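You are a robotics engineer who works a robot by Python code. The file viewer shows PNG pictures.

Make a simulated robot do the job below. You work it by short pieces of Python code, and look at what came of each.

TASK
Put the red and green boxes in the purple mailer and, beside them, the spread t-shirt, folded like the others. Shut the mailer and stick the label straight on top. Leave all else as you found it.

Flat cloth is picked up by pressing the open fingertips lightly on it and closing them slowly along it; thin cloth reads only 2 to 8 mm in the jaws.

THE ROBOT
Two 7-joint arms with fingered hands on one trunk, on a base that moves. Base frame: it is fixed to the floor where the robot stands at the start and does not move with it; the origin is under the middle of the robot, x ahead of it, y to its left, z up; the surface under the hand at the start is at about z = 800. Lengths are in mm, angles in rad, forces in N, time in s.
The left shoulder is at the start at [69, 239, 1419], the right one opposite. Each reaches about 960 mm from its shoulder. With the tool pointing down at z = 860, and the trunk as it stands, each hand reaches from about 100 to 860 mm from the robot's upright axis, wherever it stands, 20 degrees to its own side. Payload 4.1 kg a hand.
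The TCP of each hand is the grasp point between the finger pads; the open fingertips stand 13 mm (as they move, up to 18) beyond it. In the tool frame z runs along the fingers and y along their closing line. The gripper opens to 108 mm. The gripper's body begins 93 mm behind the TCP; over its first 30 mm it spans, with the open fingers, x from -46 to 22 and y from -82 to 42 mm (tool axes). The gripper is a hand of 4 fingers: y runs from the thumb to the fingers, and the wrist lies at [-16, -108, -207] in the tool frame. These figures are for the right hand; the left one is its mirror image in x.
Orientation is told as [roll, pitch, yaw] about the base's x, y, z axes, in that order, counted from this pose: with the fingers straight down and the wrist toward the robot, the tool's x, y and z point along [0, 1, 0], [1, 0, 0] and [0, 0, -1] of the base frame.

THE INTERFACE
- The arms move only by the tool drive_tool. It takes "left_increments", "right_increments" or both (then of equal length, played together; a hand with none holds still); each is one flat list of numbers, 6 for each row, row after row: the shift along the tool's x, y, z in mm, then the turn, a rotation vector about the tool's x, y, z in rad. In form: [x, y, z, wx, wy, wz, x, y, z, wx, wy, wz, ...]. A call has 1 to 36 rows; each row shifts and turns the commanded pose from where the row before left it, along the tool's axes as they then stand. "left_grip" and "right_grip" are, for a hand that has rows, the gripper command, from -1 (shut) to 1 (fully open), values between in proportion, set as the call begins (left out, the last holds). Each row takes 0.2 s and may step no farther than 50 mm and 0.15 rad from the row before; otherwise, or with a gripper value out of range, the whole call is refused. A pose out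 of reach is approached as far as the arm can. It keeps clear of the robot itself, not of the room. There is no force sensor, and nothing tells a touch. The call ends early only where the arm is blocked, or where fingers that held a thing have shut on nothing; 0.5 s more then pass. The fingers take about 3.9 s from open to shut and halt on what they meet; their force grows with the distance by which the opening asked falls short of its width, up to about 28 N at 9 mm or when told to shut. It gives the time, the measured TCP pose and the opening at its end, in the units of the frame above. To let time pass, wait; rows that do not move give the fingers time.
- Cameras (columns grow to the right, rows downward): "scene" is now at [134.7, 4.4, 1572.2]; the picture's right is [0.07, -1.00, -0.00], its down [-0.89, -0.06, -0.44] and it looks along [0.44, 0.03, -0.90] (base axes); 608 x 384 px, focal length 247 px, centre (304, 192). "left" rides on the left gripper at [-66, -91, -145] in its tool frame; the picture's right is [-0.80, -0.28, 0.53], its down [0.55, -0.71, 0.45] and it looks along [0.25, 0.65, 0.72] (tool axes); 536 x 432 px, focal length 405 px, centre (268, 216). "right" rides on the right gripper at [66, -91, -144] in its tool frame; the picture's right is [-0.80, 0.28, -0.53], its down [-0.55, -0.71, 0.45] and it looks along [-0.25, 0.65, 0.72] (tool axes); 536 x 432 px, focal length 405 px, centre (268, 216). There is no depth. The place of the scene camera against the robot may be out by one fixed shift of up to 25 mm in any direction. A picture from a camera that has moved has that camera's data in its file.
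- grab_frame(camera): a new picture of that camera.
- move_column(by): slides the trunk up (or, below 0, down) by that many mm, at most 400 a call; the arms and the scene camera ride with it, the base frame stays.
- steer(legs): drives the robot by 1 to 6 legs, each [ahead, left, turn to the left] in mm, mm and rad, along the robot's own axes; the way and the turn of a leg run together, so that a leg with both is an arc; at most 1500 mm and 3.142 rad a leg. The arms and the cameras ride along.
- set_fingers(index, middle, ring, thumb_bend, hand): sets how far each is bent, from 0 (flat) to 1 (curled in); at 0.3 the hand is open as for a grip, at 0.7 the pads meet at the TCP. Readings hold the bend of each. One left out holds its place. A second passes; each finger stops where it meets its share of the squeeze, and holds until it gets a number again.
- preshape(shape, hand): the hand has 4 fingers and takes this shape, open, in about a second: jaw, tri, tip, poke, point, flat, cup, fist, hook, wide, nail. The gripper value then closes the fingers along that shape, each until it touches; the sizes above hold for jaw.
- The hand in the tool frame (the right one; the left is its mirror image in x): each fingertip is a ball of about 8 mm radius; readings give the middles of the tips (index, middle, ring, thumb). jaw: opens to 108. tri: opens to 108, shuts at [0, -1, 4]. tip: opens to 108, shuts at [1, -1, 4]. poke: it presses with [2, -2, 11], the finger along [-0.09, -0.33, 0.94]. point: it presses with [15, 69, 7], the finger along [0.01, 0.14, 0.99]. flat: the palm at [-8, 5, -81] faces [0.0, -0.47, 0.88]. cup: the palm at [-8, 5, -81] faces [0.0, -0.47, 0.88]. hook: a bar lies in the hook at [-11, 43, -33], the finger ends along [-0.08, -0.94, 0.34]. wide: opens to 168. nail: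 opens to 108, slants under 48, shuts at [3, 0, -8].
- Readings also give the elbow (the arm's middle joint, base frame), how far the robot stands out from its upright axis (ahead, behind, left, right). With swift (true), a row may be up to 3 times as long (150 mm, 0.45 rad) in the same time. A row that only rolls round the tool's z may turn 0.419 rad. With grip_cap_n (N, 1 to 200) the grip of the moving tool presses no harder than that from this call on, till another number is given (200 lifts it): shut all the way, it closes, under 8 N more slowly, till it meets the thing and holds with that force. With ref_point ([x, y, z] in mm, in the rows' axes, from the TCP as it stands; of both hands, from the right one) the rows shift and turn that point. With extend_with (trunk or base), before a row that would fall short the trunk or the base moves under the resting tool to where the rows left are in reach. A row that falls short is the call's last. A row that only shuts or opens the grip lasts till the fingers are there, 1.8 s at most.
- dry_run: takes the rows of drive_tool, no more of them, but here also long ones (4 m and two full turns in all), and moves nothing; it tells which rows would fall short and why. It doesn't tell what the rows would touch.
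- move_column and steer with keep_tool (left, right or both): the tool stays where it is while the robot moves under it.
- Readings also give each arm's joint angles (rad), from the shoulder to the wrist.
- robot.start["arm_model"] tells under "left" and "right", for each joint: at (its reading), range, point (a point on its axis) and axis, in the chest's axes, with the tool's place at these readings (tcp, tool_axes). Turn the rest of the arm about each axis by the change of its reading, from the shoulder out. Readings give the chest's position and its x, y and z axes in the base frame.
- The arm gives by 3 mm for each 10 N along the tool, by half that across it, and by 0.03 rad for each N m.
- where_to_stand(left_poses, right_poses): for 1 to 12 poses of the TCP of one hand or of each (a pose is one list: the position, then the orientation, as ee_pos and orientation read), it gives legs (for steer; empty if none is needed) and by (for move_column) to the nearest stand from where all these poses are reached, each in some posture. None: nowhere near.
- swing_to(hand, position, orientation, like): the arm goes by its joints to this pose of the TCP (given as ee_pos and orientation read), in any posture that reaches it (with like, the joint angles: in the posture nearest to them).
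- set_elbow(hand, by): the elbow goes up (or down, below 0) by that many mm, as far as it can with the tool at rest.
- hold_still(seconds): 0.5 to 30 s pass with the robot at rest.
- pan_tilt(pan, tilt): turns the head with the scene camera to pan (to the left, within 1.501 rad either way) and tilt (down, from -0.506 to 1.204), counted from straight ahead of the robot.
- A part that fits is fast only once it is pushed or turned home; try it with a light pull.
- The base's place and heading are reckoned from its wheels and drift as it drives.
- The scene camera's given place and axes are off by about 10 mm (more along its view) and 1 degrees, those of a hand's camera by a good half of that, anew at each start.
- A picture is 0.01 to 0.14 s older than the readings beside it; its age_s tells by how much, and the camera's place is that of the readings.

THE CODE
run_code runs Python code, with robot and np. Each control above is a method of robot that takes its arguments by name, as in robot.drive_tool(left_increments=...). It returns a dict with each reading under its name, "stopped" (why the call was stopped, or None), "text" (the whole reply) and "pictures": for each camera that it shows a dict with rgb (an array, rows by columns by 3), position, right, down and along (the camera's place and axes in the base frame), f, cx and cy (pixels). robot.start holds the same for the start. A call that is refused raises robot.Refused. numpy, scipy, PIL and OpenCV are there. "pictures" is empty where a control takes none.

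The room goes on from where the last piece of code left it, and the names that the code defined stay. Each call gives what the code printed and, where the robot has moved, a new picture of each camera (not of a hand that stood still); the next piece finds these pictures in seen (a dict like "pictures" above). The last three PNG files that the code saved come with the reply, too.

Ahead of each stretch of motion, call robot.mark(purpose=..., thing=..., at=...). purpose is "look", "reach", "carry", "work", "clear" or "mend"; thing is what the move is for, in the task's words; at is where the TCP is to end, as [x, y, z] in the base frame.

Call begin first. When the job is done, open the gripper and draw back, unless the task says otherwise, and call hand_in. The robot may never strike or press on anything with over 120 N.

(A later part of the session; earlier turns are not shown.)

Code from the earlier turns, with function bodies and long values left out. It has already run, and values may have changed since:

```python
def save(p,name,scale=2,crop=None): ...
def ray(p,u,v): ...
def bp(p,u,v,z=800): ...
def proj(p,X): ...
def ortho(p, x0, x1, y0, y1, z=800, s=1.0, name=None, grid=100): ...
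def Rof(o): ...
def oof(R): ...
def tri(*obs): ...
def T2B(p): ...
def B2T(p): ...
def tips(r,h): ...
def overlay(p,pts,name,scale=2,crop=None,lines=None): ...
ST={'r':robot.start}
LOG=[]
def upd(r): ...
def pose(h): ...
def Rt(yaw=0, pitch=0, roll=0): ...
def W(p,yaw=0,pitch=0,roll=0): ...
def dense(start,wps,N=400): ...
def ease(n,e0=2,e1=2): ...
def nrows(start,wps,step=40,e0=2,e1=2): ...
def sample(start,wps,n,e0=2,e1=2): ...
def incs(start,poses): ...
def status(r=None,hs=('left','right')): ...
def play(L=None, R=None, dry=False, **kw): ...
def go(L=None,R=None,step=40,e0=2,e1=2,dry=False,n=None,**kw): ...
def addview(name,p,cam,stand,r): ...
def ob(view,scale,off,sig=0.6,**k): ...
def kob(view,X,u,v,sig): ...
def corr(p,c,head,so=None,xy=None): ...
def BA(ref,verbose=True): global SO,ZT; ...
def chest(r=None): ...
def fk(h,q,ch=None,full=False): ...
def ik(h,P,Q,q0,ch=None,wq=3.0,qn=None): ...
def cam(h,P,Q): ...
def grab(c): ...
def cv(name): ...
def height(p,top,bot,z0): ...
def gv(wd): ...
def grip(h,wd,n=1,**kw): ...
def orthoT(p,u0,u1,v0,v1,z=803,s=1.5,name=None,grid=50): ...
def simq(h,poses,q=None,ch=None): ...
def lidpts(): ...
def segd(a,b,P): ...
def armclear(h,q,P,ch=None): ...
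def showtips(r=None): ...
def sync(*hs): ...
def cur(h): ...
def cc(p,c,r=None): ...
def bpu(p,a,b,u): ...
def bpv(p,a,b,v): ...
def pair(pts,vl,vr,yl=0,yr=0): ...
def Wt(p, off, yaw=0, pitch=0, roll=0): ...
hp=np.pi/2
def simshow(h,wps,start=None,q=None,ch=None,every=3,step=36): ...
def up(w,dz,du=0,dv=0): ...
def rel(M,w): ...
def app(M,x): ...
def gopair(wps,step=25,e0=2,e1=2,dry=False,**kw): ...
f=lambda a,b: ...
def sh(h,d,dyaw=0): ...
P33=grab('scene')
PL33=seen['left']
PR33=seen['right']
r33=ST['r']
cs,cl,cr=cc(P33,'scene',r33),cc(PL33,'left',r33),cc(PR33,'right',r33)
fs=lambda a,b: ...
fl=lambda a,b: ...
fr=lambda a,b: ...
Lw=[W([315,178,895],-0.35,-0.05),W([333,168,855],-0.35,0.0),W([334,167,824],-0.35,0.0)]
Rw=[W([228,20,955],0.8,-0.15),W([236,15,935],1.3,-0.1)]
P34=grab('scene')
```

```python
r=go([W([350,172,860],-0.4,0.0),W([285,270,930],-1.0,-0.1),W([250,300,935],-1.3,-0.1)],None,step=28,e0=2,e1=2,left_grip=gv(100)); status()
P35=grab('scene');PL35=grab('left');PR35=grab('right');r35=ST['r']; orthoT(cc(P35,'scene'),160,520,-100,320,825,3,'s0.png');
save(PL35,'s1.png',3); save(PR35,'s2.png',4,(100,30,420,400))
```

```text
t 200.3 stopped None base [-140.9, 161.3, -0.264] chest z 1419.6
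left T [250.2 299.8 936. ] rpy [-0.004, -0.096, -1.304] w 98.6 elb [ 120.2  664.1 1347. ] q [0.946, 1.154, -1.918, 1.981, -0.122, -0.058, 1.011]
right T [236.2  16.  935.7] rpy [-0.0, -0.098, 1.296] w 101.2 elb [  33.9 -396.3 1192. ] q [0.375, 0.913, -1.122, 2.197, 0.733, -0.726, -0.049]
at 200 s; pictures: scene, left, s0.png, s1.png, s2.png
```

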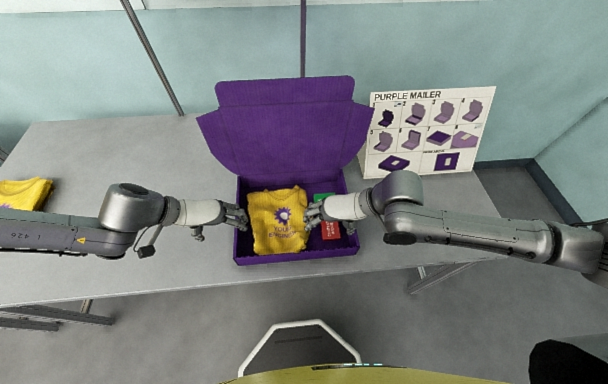

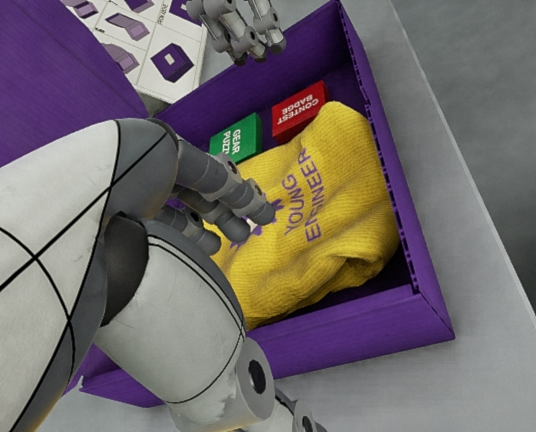

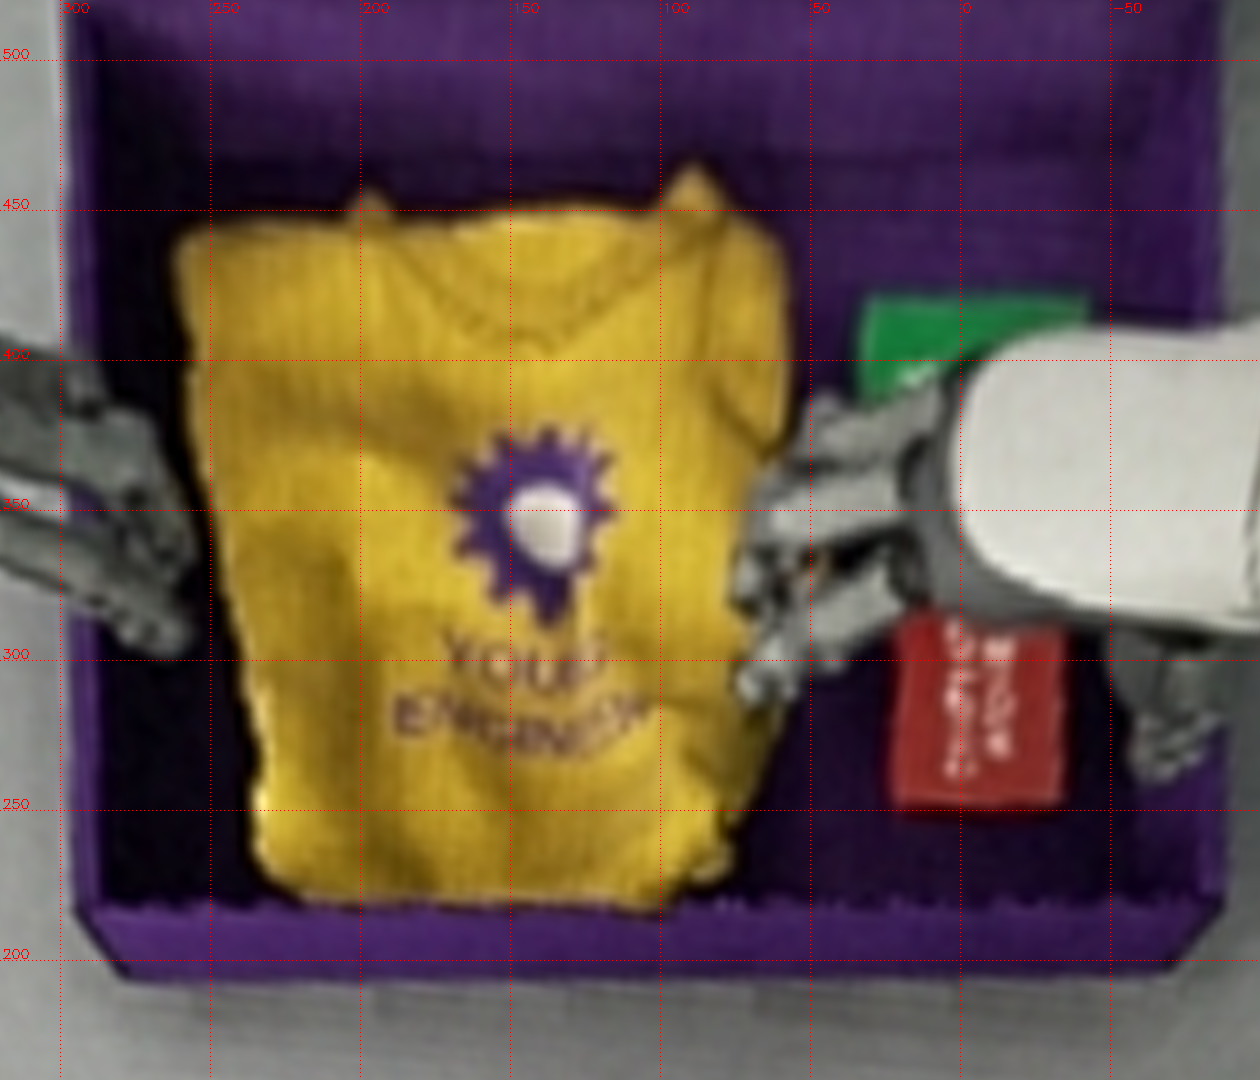

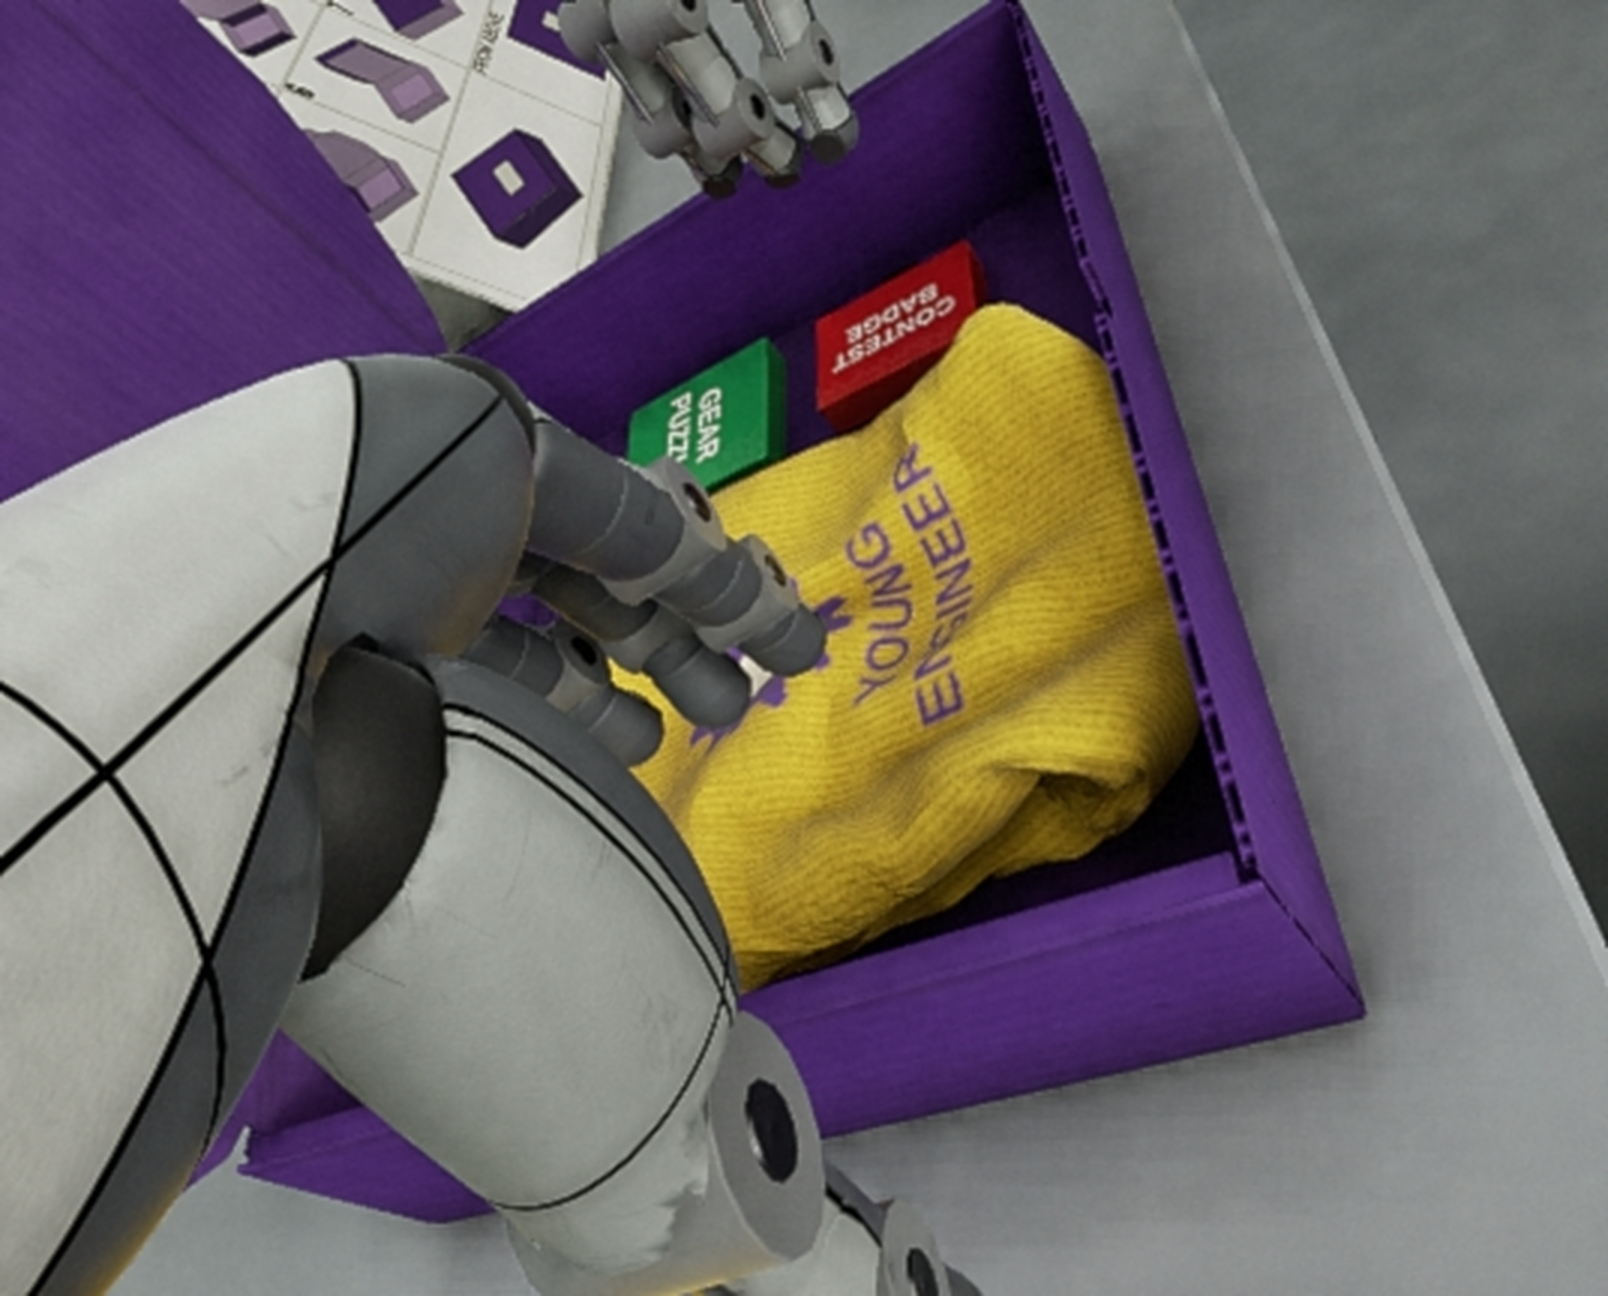

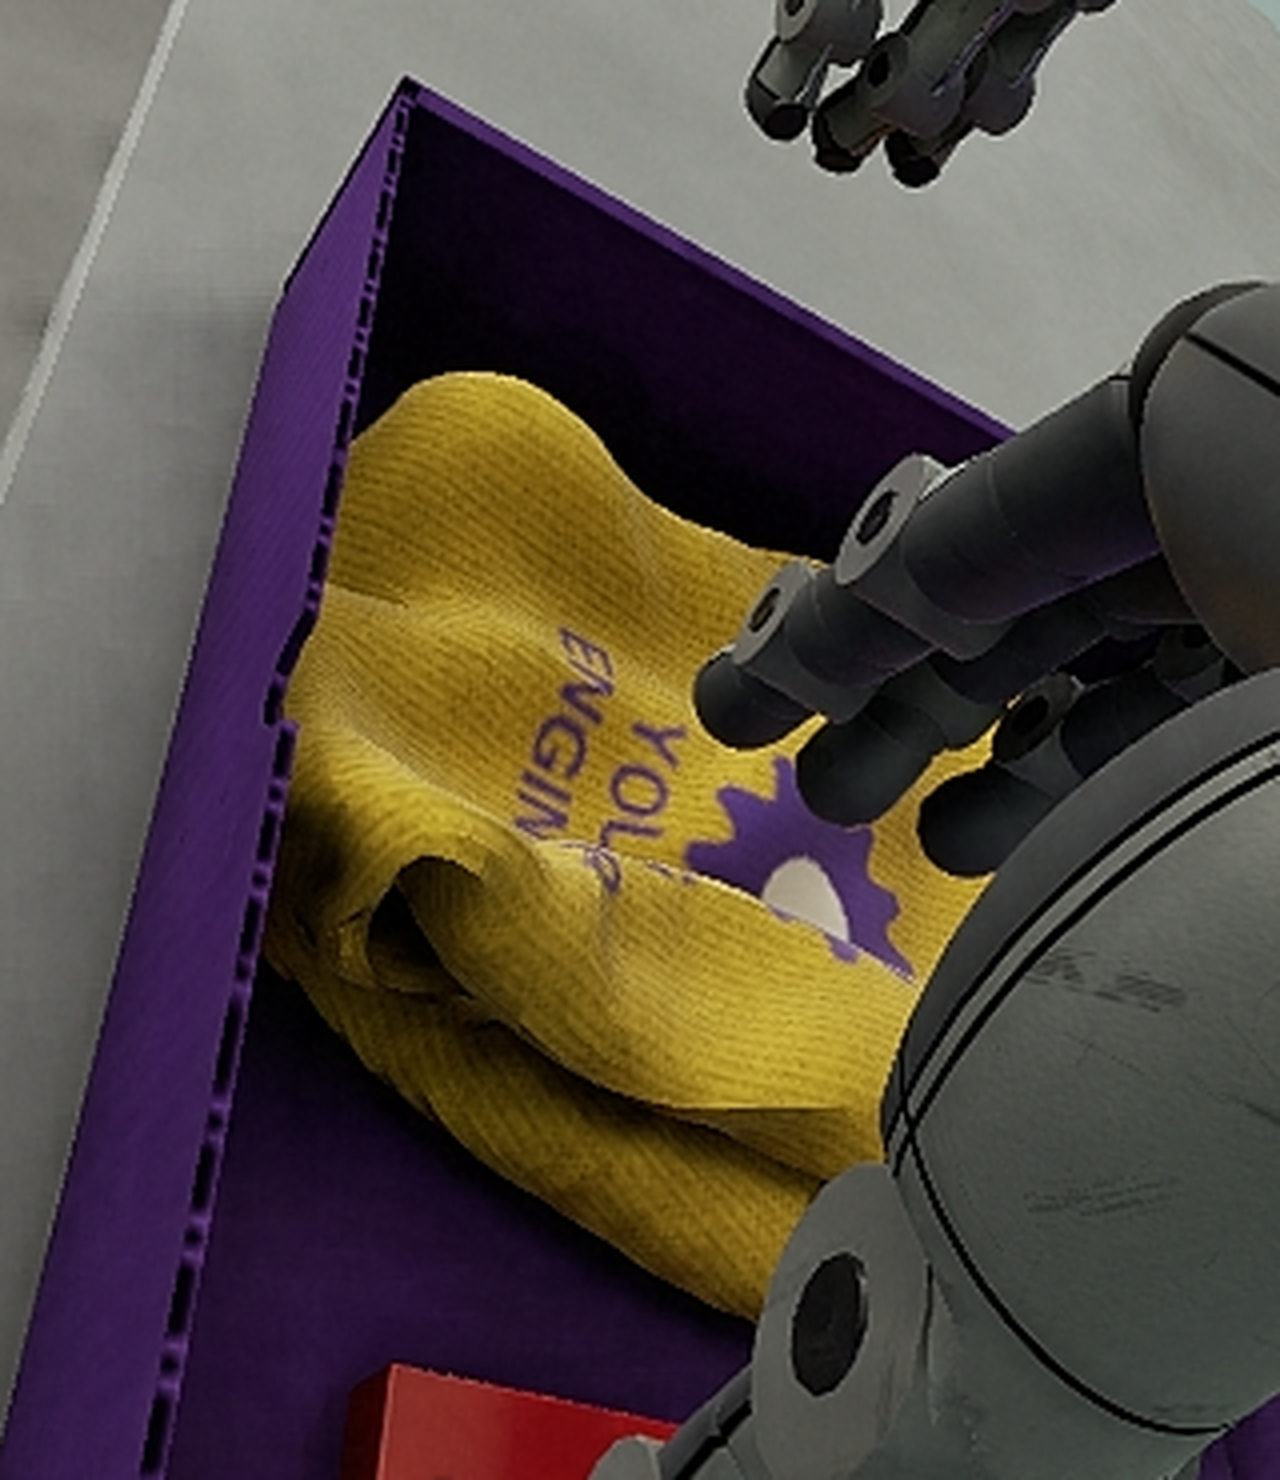

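```python
r34=[x for x in LOG if abs(x.get('clock',0)-197.1)<0.06][-1]
c34=cam('left',np.array(r34['left_ee_pos']),Rof(r34['left_orientation']))
cl=cc(PL33,'left',r33);cr=cc(PR33,'right',r33)
X,e=tri((cl,975/5+260,248/5+110),(cr,1250/5,990/5+110)); print('hem corner before',B2T(X),e)
for z in (810,816,822): print(z,B2T(bp(cr,1250/5,990/5+110,z)),B2T(bp(cl,975/5+260,248/5+110,z)),B2T(bp(c34,421,100,z)))
print('collar R before',[458.9,90.1,827.6],'after',B2T(bp(c34,256,110,827)))
cs,cl,cr=cc(P35,'scene',r35),cc(PL35,'left',r35),cc(PR35,'right',r35)
for n,o in dict(E=((cl,940/3,720/3),(cr,572/4+100,635/4+30)),Y=((cl,878/3,688/3),(cr,645/4+100,735/4+30)),cornL=((cl,1010/3,762/3),(cr,560/4+100,400/4+30)),cornR=((cl,990/3,305/3),(cr,470/4+100,860/4+30)),NLrim=((cl,1258/3,878/3),(cr,405/4+100,75/4+30)),NLb=((cl,1366/3,1015/3),(cr,277/4+100,305/4+30))).items():
    X,e=tri(*o); print(n,B2T(X),e)
print('lower edge',[B2T(bp(cr,a/4+100,b/4+30,808)) for a,b in [(265,950),(370,1070),(520,1195),(755,1320)]])
print('lower edge L',[B2T(bp(cl,a/3,b/3,808)) for a,b in [(1195,740),(1085,855),(985,880),(900,925)]])
```

```text
hem corner before [373.7  42.6 810.7] [1.2, 1.2]
810 [376.1  42.3 810. ] [372.9  42.7 810. ] [375.3  40.8 810. ]
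816 [369.7  43.3 816. ] [366.6  46.2 816. ] [370.5  44.1 816. ]
822 [363.3  44.3 822. ] [360.4  49.8 822. ] [365.8  47.4 822. ]
collar R before [458.9, 90.1, 827.6] after [457.6  92.4 827. ]
E [279.9 187.9 826.5] [2.4, 2.1]
Y [300.2 167.8 825.9] [1.6, 1.6]
cornL [253.5 227.  854.1] [2.9, 2.2]
cornR [234.4  82.7 869.9] [2.6, 3.5]
NLrim [199.2 282.8 875. ] [0.3, 0.2]
NLb [200.1 282.9 799.9] [0.2, 0.1]
lower edge [array([225.5,  93.7, 808. ]), array([249.6,  75.7, 808. ]), array([283.2,  59.1, 808. ]), array([338.3,  46.1, 808. ])]
lower edge L [array([219.3, 208.1, 808. ]), array([253.5, 230.6, 808. ]), array([282.3, 229. , 808. ]), array([309.3, 234.6, 808. ])]
at 200 s; pictures: none, as the robot has not moved
```

```python
sync()
robot.mark(purpose="mend",thing="folded t-shirt",at=T2B([385,30,832]).tolist())
fR=[-1,57,4]; fL=[1,57,4]
def cR(u,v,z,p=0.22,y=hp): return Wt([u,v,z],fR,y,p)
def cL(u,v,z,p=0.22,y=-hp): return Wt([u,v,z],fL,y,p)
Rw=[cR(335,80,900,0.12,1.5),cR(350,82,860),cR(350,82,819.5)]
Lw=[cL(335,232,915,0.12,-1.5),cL(350,228,860),cL(350,228,819.5)]
rr=go(Lw+[cL(382,228,819.5)],Rw+[cR(382,82,819.5)],step=24,dry=True)
r=go(Lw,Rw,step=24,e0=2,e1=3); status(); showtips()
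PRa=grab('right'); ra=ST['r']; save(PRa,'s1.png',2)
r=go([cL(382,228,819.5)],[cR(382,82,819.5)],n=6,e0=1,e1=1); status(); showtips()
P36=grab('scene'); orthoT(cc(P36,'scene'),160,520,-100,320,825,3,'s0.png');
```

```text
every row is in reach
left fingertips at the last pose, as now bent (base frame): [[421.0, 121.0, 819.0], [438.0, 116.0, 819.0], [454.0, 110.0, 823.0], [465.0, 224.0, 847.0]]
right fingertips at the last pose, as now bent (base frame): [[380.0, -20.0, 819.0], [398.0, -26.0, 818.0], [416.0, -29.0, 823.0], [366.0, -133.0, 845.0]]
t 202.9 stopped None base [-140.9, 161.3, -0.264] chest z 1419.8
left T [349.3 282.4 836.8] rpy [0.005, 0.215, -1.564] w 98.3 elb [ 255.2  495.  1348. ] q [1.288, 0.642, -2.377, 1.449, 0.084, 0.145, 1.045]
right T [349.1  27.5 836.9] rpy [-0.003, 0.213, 1.572] w 100.4 elb [ 168.  -284.5 1199. ] q [0.756, 0.623, -1.34, 1.613, 1.114, -0.853, -0.476]
left tips [[341.7, 228.0, 820.8], [359.8, 227.1, 821.6], [377.4, 225.6, 825.0], [356.0, 339.0, 847.4]] tool [[-8.0, 56.5, 4.0], [10.1, 57.3, 3.1], [27.7, 58.2, -0.5], [7.0, -57.5, 1.7]]
right tips [[341.1, 82.0, 820.9], [358.9, 81.9, 820.7], [377.6, 84.0, 825.3], [355.5, -29.2, 845.9]] tool [[8.0, 56.6, 4.1], [-9.8, 56.6, 4.4], [-28.6, 57.6, -0.5], [-6.3, -57.3, 3.2]]
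t 204.6 stopped None base [-140.9, 161.3, -0.264] chest z 1419.3
left T [380.9 282.5 836.6] rpy [0.002, 0.211, -1.571] w 98.6 elb [ 260.4  479.9 1345. ] q [1.299, 0.599, -2.396, 1.33, 0.119, 0.246, 1.045]
right T [380.2  27.5 836.5] rpy [-0.002, 0.211, 1.576] w 100.4 elb [ 185.  -267.3 1207. ] q [0.812, 0.588, -1.344, 1.501, 1.218, -0.84, -0.569]
left tips [[371.7, 226.7, 820.1], [391.0, 226.2, 820.7], [408.6, 225.5, 825.0], [388.0, 339.1, 847.0]] tool [[-9.2, 58.1, 4.4], [10.1, 58.4, 3.8], [27.7, 58.2, -0.5], [7.0, -57.5, 1.7]]
right tips [[371.1, 83.8, 820.4], [390.3, 83.5, 820.8], [407.0, 84.6, 824.3], [386.8, -29.1, 845.4]] tool [[8.9, 58.4, 3.9], [-10.3, 58.0, 3.7], [-27.1, 58.2, 0.1], [-6.3, -57.3, 3.2]]
at 205 s; pictures: scene, right, left, s1.png, s0.png
```

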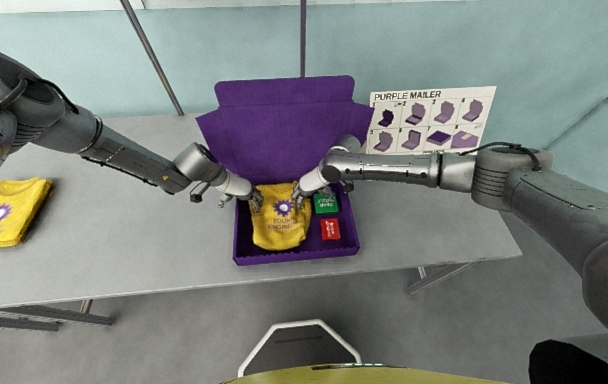

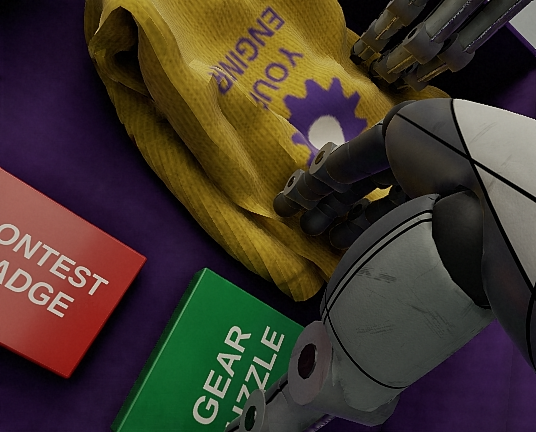

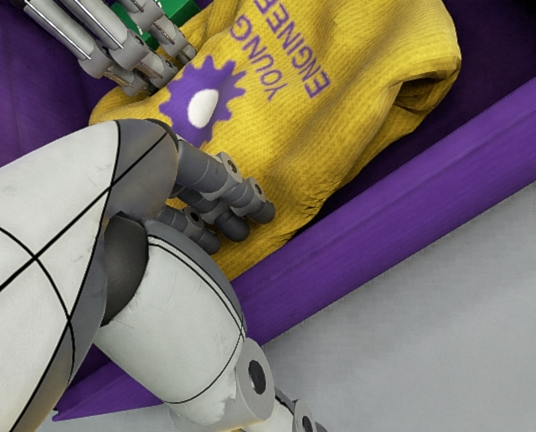

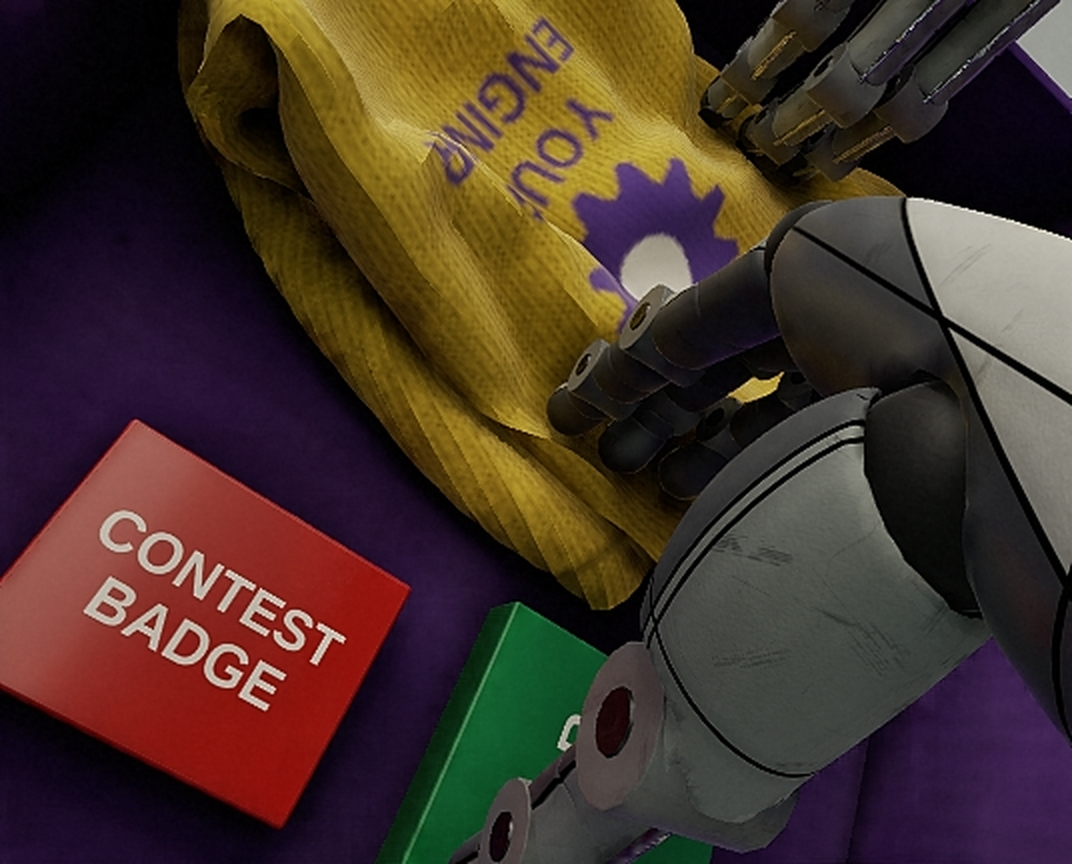

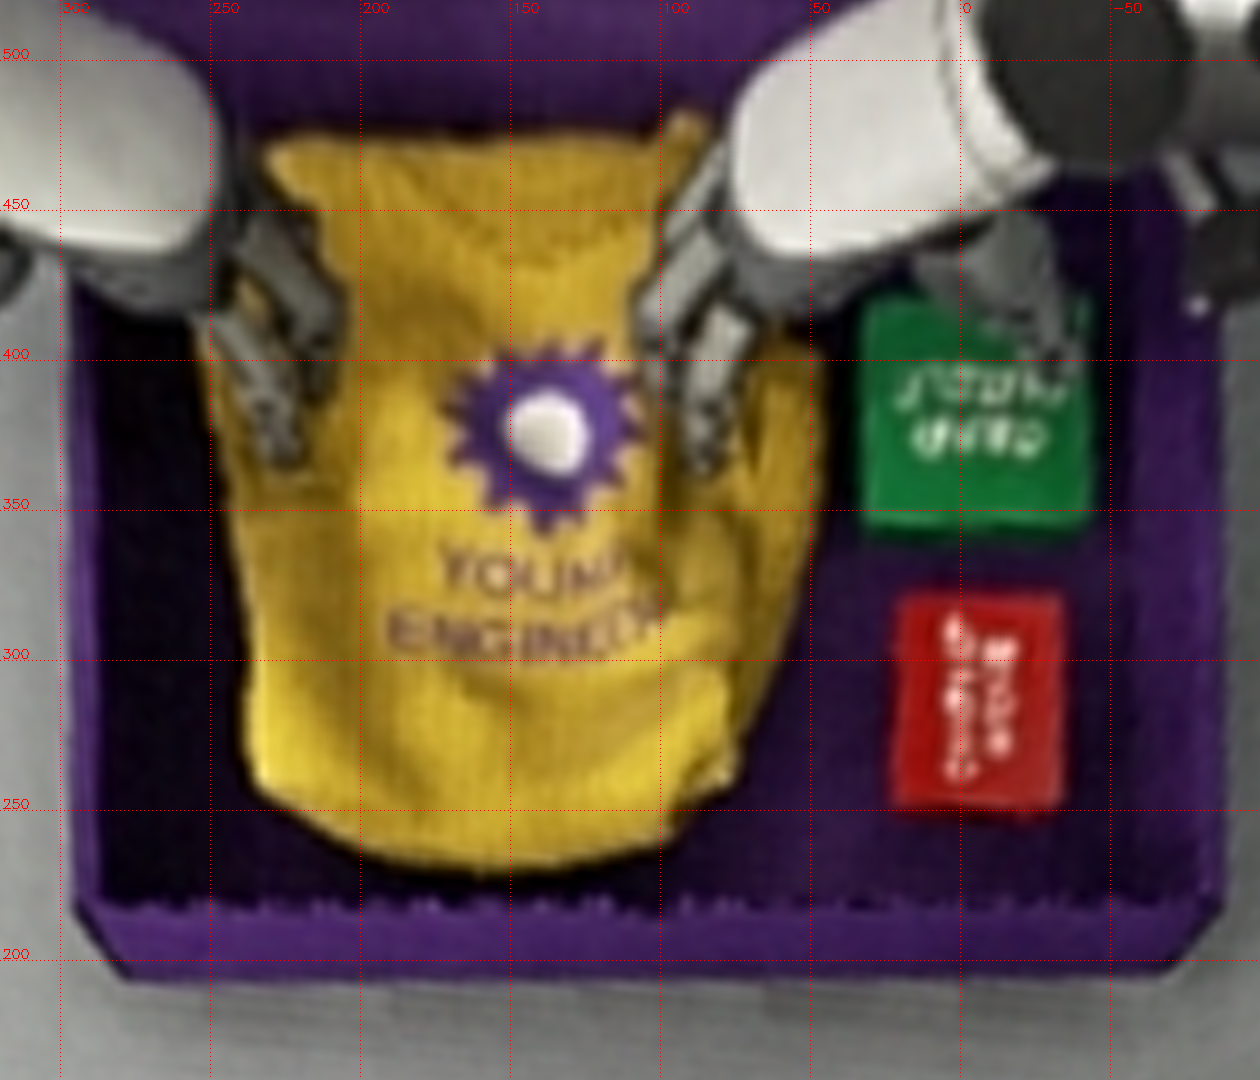

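```python
status(); showtips()
p=grab('scene'); save(p,'s.png',2)
p=grab('left'); save(p,'l.png',2)
p=grab('right'); save(p,'r.png',2)
```

```text
t 204.6 stopped None base [-140.9, 161.3, -0.264] chest z 1419.3
left T [380.9 282.5 836.6] rpy [0.002, 0.211, -1.571] w 98.6 elb [ 260.4  479.9 1345. ] q [1.299, 0.599, -2.396, 1.33, 0.119, 0.246, 1.045]
right T [380.2  27.5 836.5] rpy [-0.002, 0.211, 1.576] w 100.4 elb [ 185.  -267.3 1207. ] q [0.812, 0.588, -1.344, 1.501, 1.218, -0.84, -0.569]
left tips [[371.7, 226.7, 820.1], [391.0, 226.2, 820.7], [408.6, 225.5, 825.0], [388.0, 339.1, 847.0]] tool [[-9.2, 58.1, 4.4], [10.1, 58.4, 3.8], [27.7, 58.2, -0.5], [7.0, -57.5, 1.7]]
right tips [[371.1, 83.8, 820.4], [390.3, 83.5, 820.8], [407.0, 84.6, 824.3], [386.8, -29.1, 845.4]] tool [[8.9, 58.4, 3.9], [-10.3, 58.0, 3.7], [-27.1, 58.2, 0.1], [-6.3, -57.3, 3.2]]
at 205 s; pictures: s.png, l.png, r.png
```

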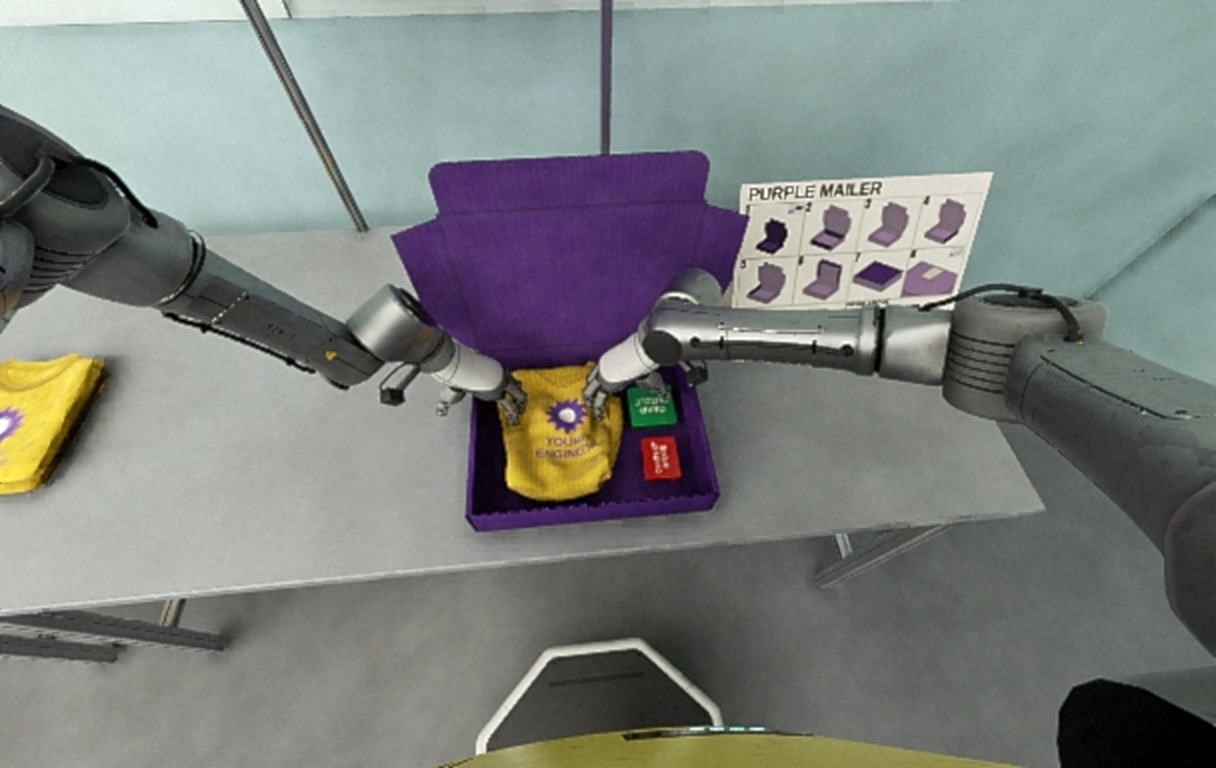

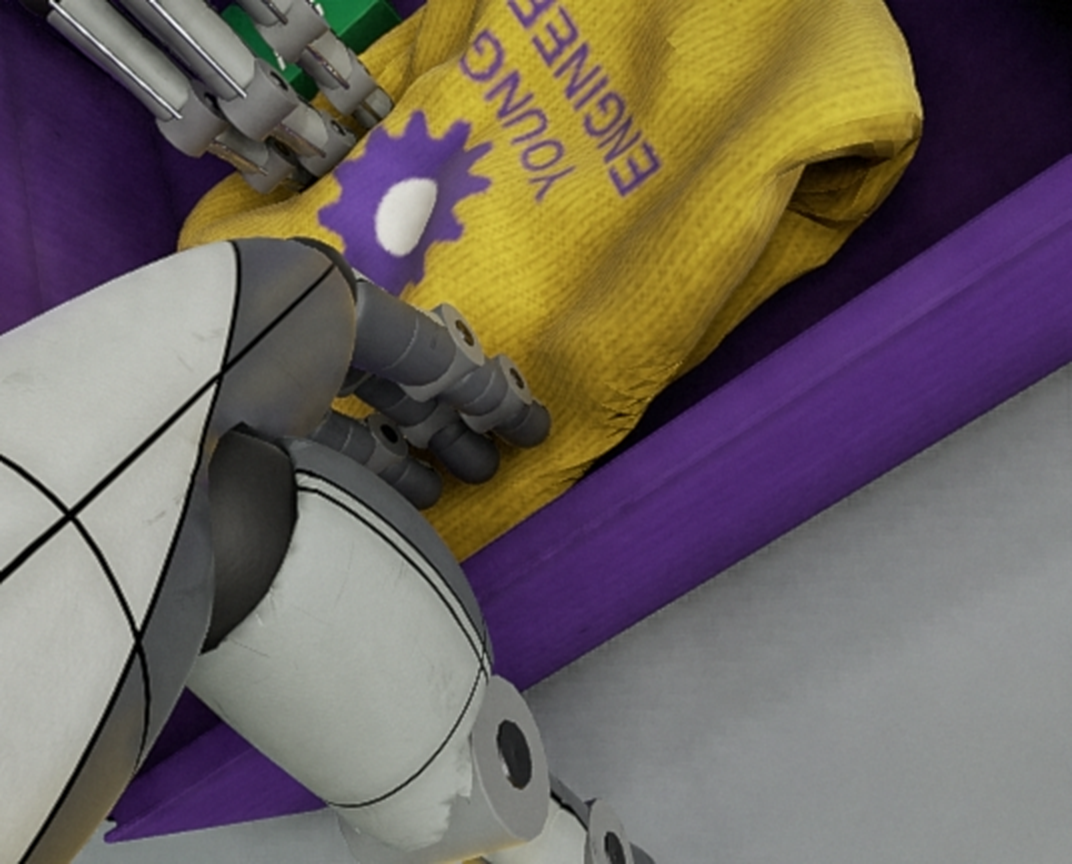

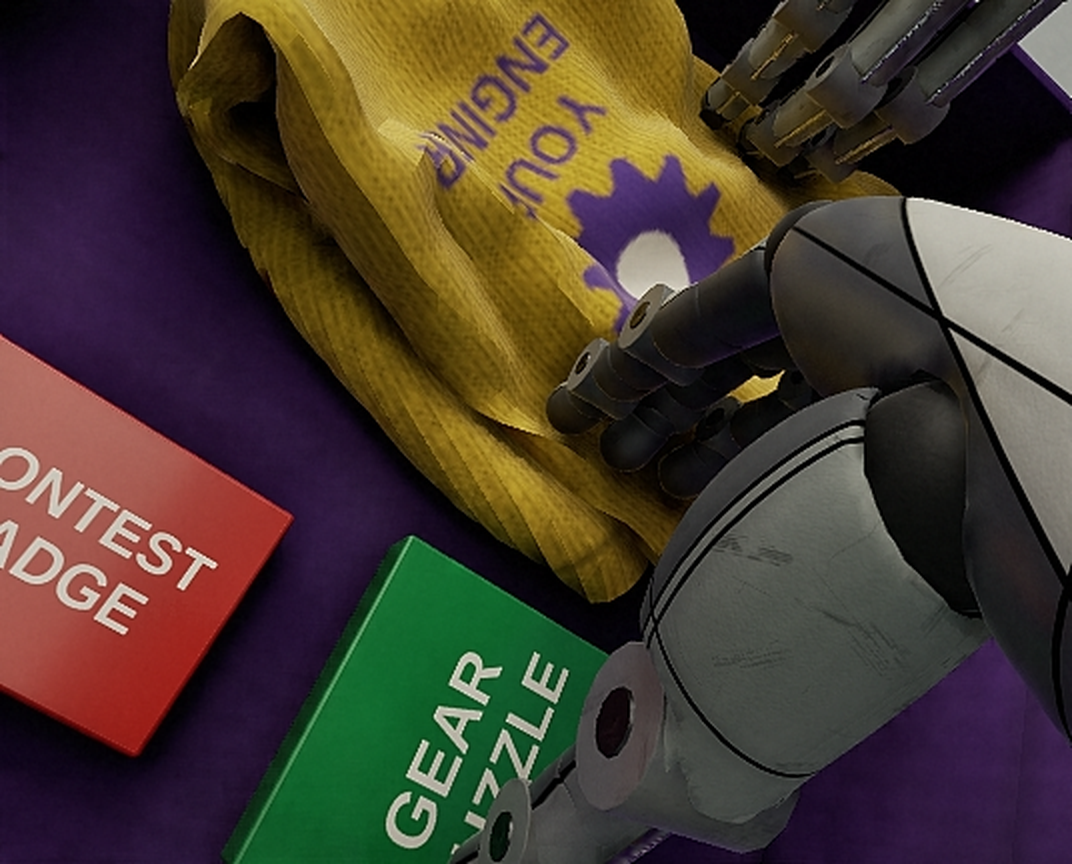

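```python
robot.mark(purpose='work',thing='t-shirt',at=T2B([275,30,842]).tolist())
Rw=[cR(386,86,850),cR(365,92,882),cR(310,98,890),cR(280,98,872),cR(276,92,845),cR(274,82,828)]
Lw=[cL(386,224,850),cL(365,220,882),cL(312,214,890),cL(284,214,872),cL(280,220,845),cL(278,230,828)]
r=go(Lw,Rw,step=22,dry=True)
r=go(Lw,Rw,step=22)
status(); showtips()
```

```text
every row is in reach
left fingertips at the last pose, as now bent (base frame): [[320.0, 149.0, 827.0], [338.0, 144.0, 827.0], [354.0, 139.0, 831.0], [365.0, 254.0, 855.0]]
right fingertips at the last pose, as now bent (base frame): [[276.0, 9.0, 827.0], [294.0, 4.0, 827.0], [311.0, 0.0, 831.0], [262.0, -103.0, 854.0]]
t 208.2 stopped None base [-140.9, 161.3, -0.264] chest z 1419.3
left T [277.  284.7 843.9] rpy [0.002, 0.22, -1.568] w 99.7 elb [ 242.3  526.7 1353. ] q [1.267, 0.73, -2.367, 1.693, -0.01, -0.052, 1.059]
right T [272.6  26.6 843.9] rpy [-0.002, 0.218, 1.57] w 100.4 elb [ 132.9 -319.1 1189. ] q [0.66, 0.705, -1.382, 1.855, 0.895, -0.881, -0.269]
left tips [[268.0, 228.9, 826.9], [287.3, 228.6, 827.5], [304.9, 227.9, 831.7], [283.8, 341.2, 854.8]] tool [[-9.2, 58.1, 4.4], [10.1, 58.4, 3.8], [27.7, 58.2, -0.5], [7.0, -57.5, 1.7]]
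right tips [[263.5, 81.4, 826.9], [281.6, 81.0, 828.2], [299.7, 83.4, 831.3], [278.8, -30.1, 853.2]] tool [[9.1, 57.2, 4.7], [-9.0, 56.6, 3.6], [-27.1, 58.2, 0.1], [-6.3, -57.3, 3.2]]
at 208 s; pictures: scene, right, left
```

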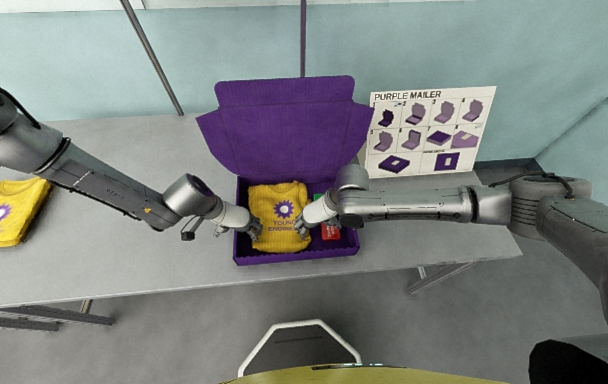

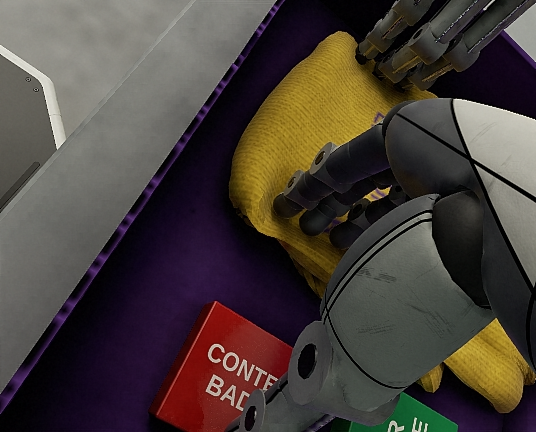

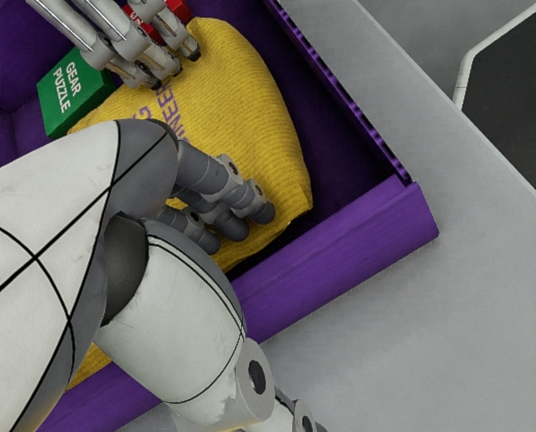

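```python
p=grab('scene'); save(p,'s.png',5,(200,150,400,280)); save(p,'c.png',8,(360,80,505,185))
orthoT(cc(p,'scene'),150,560,-130,340,820,2,'o.png')
```

```text
at 208 s; pictures: s.png, c.png, o.png
```

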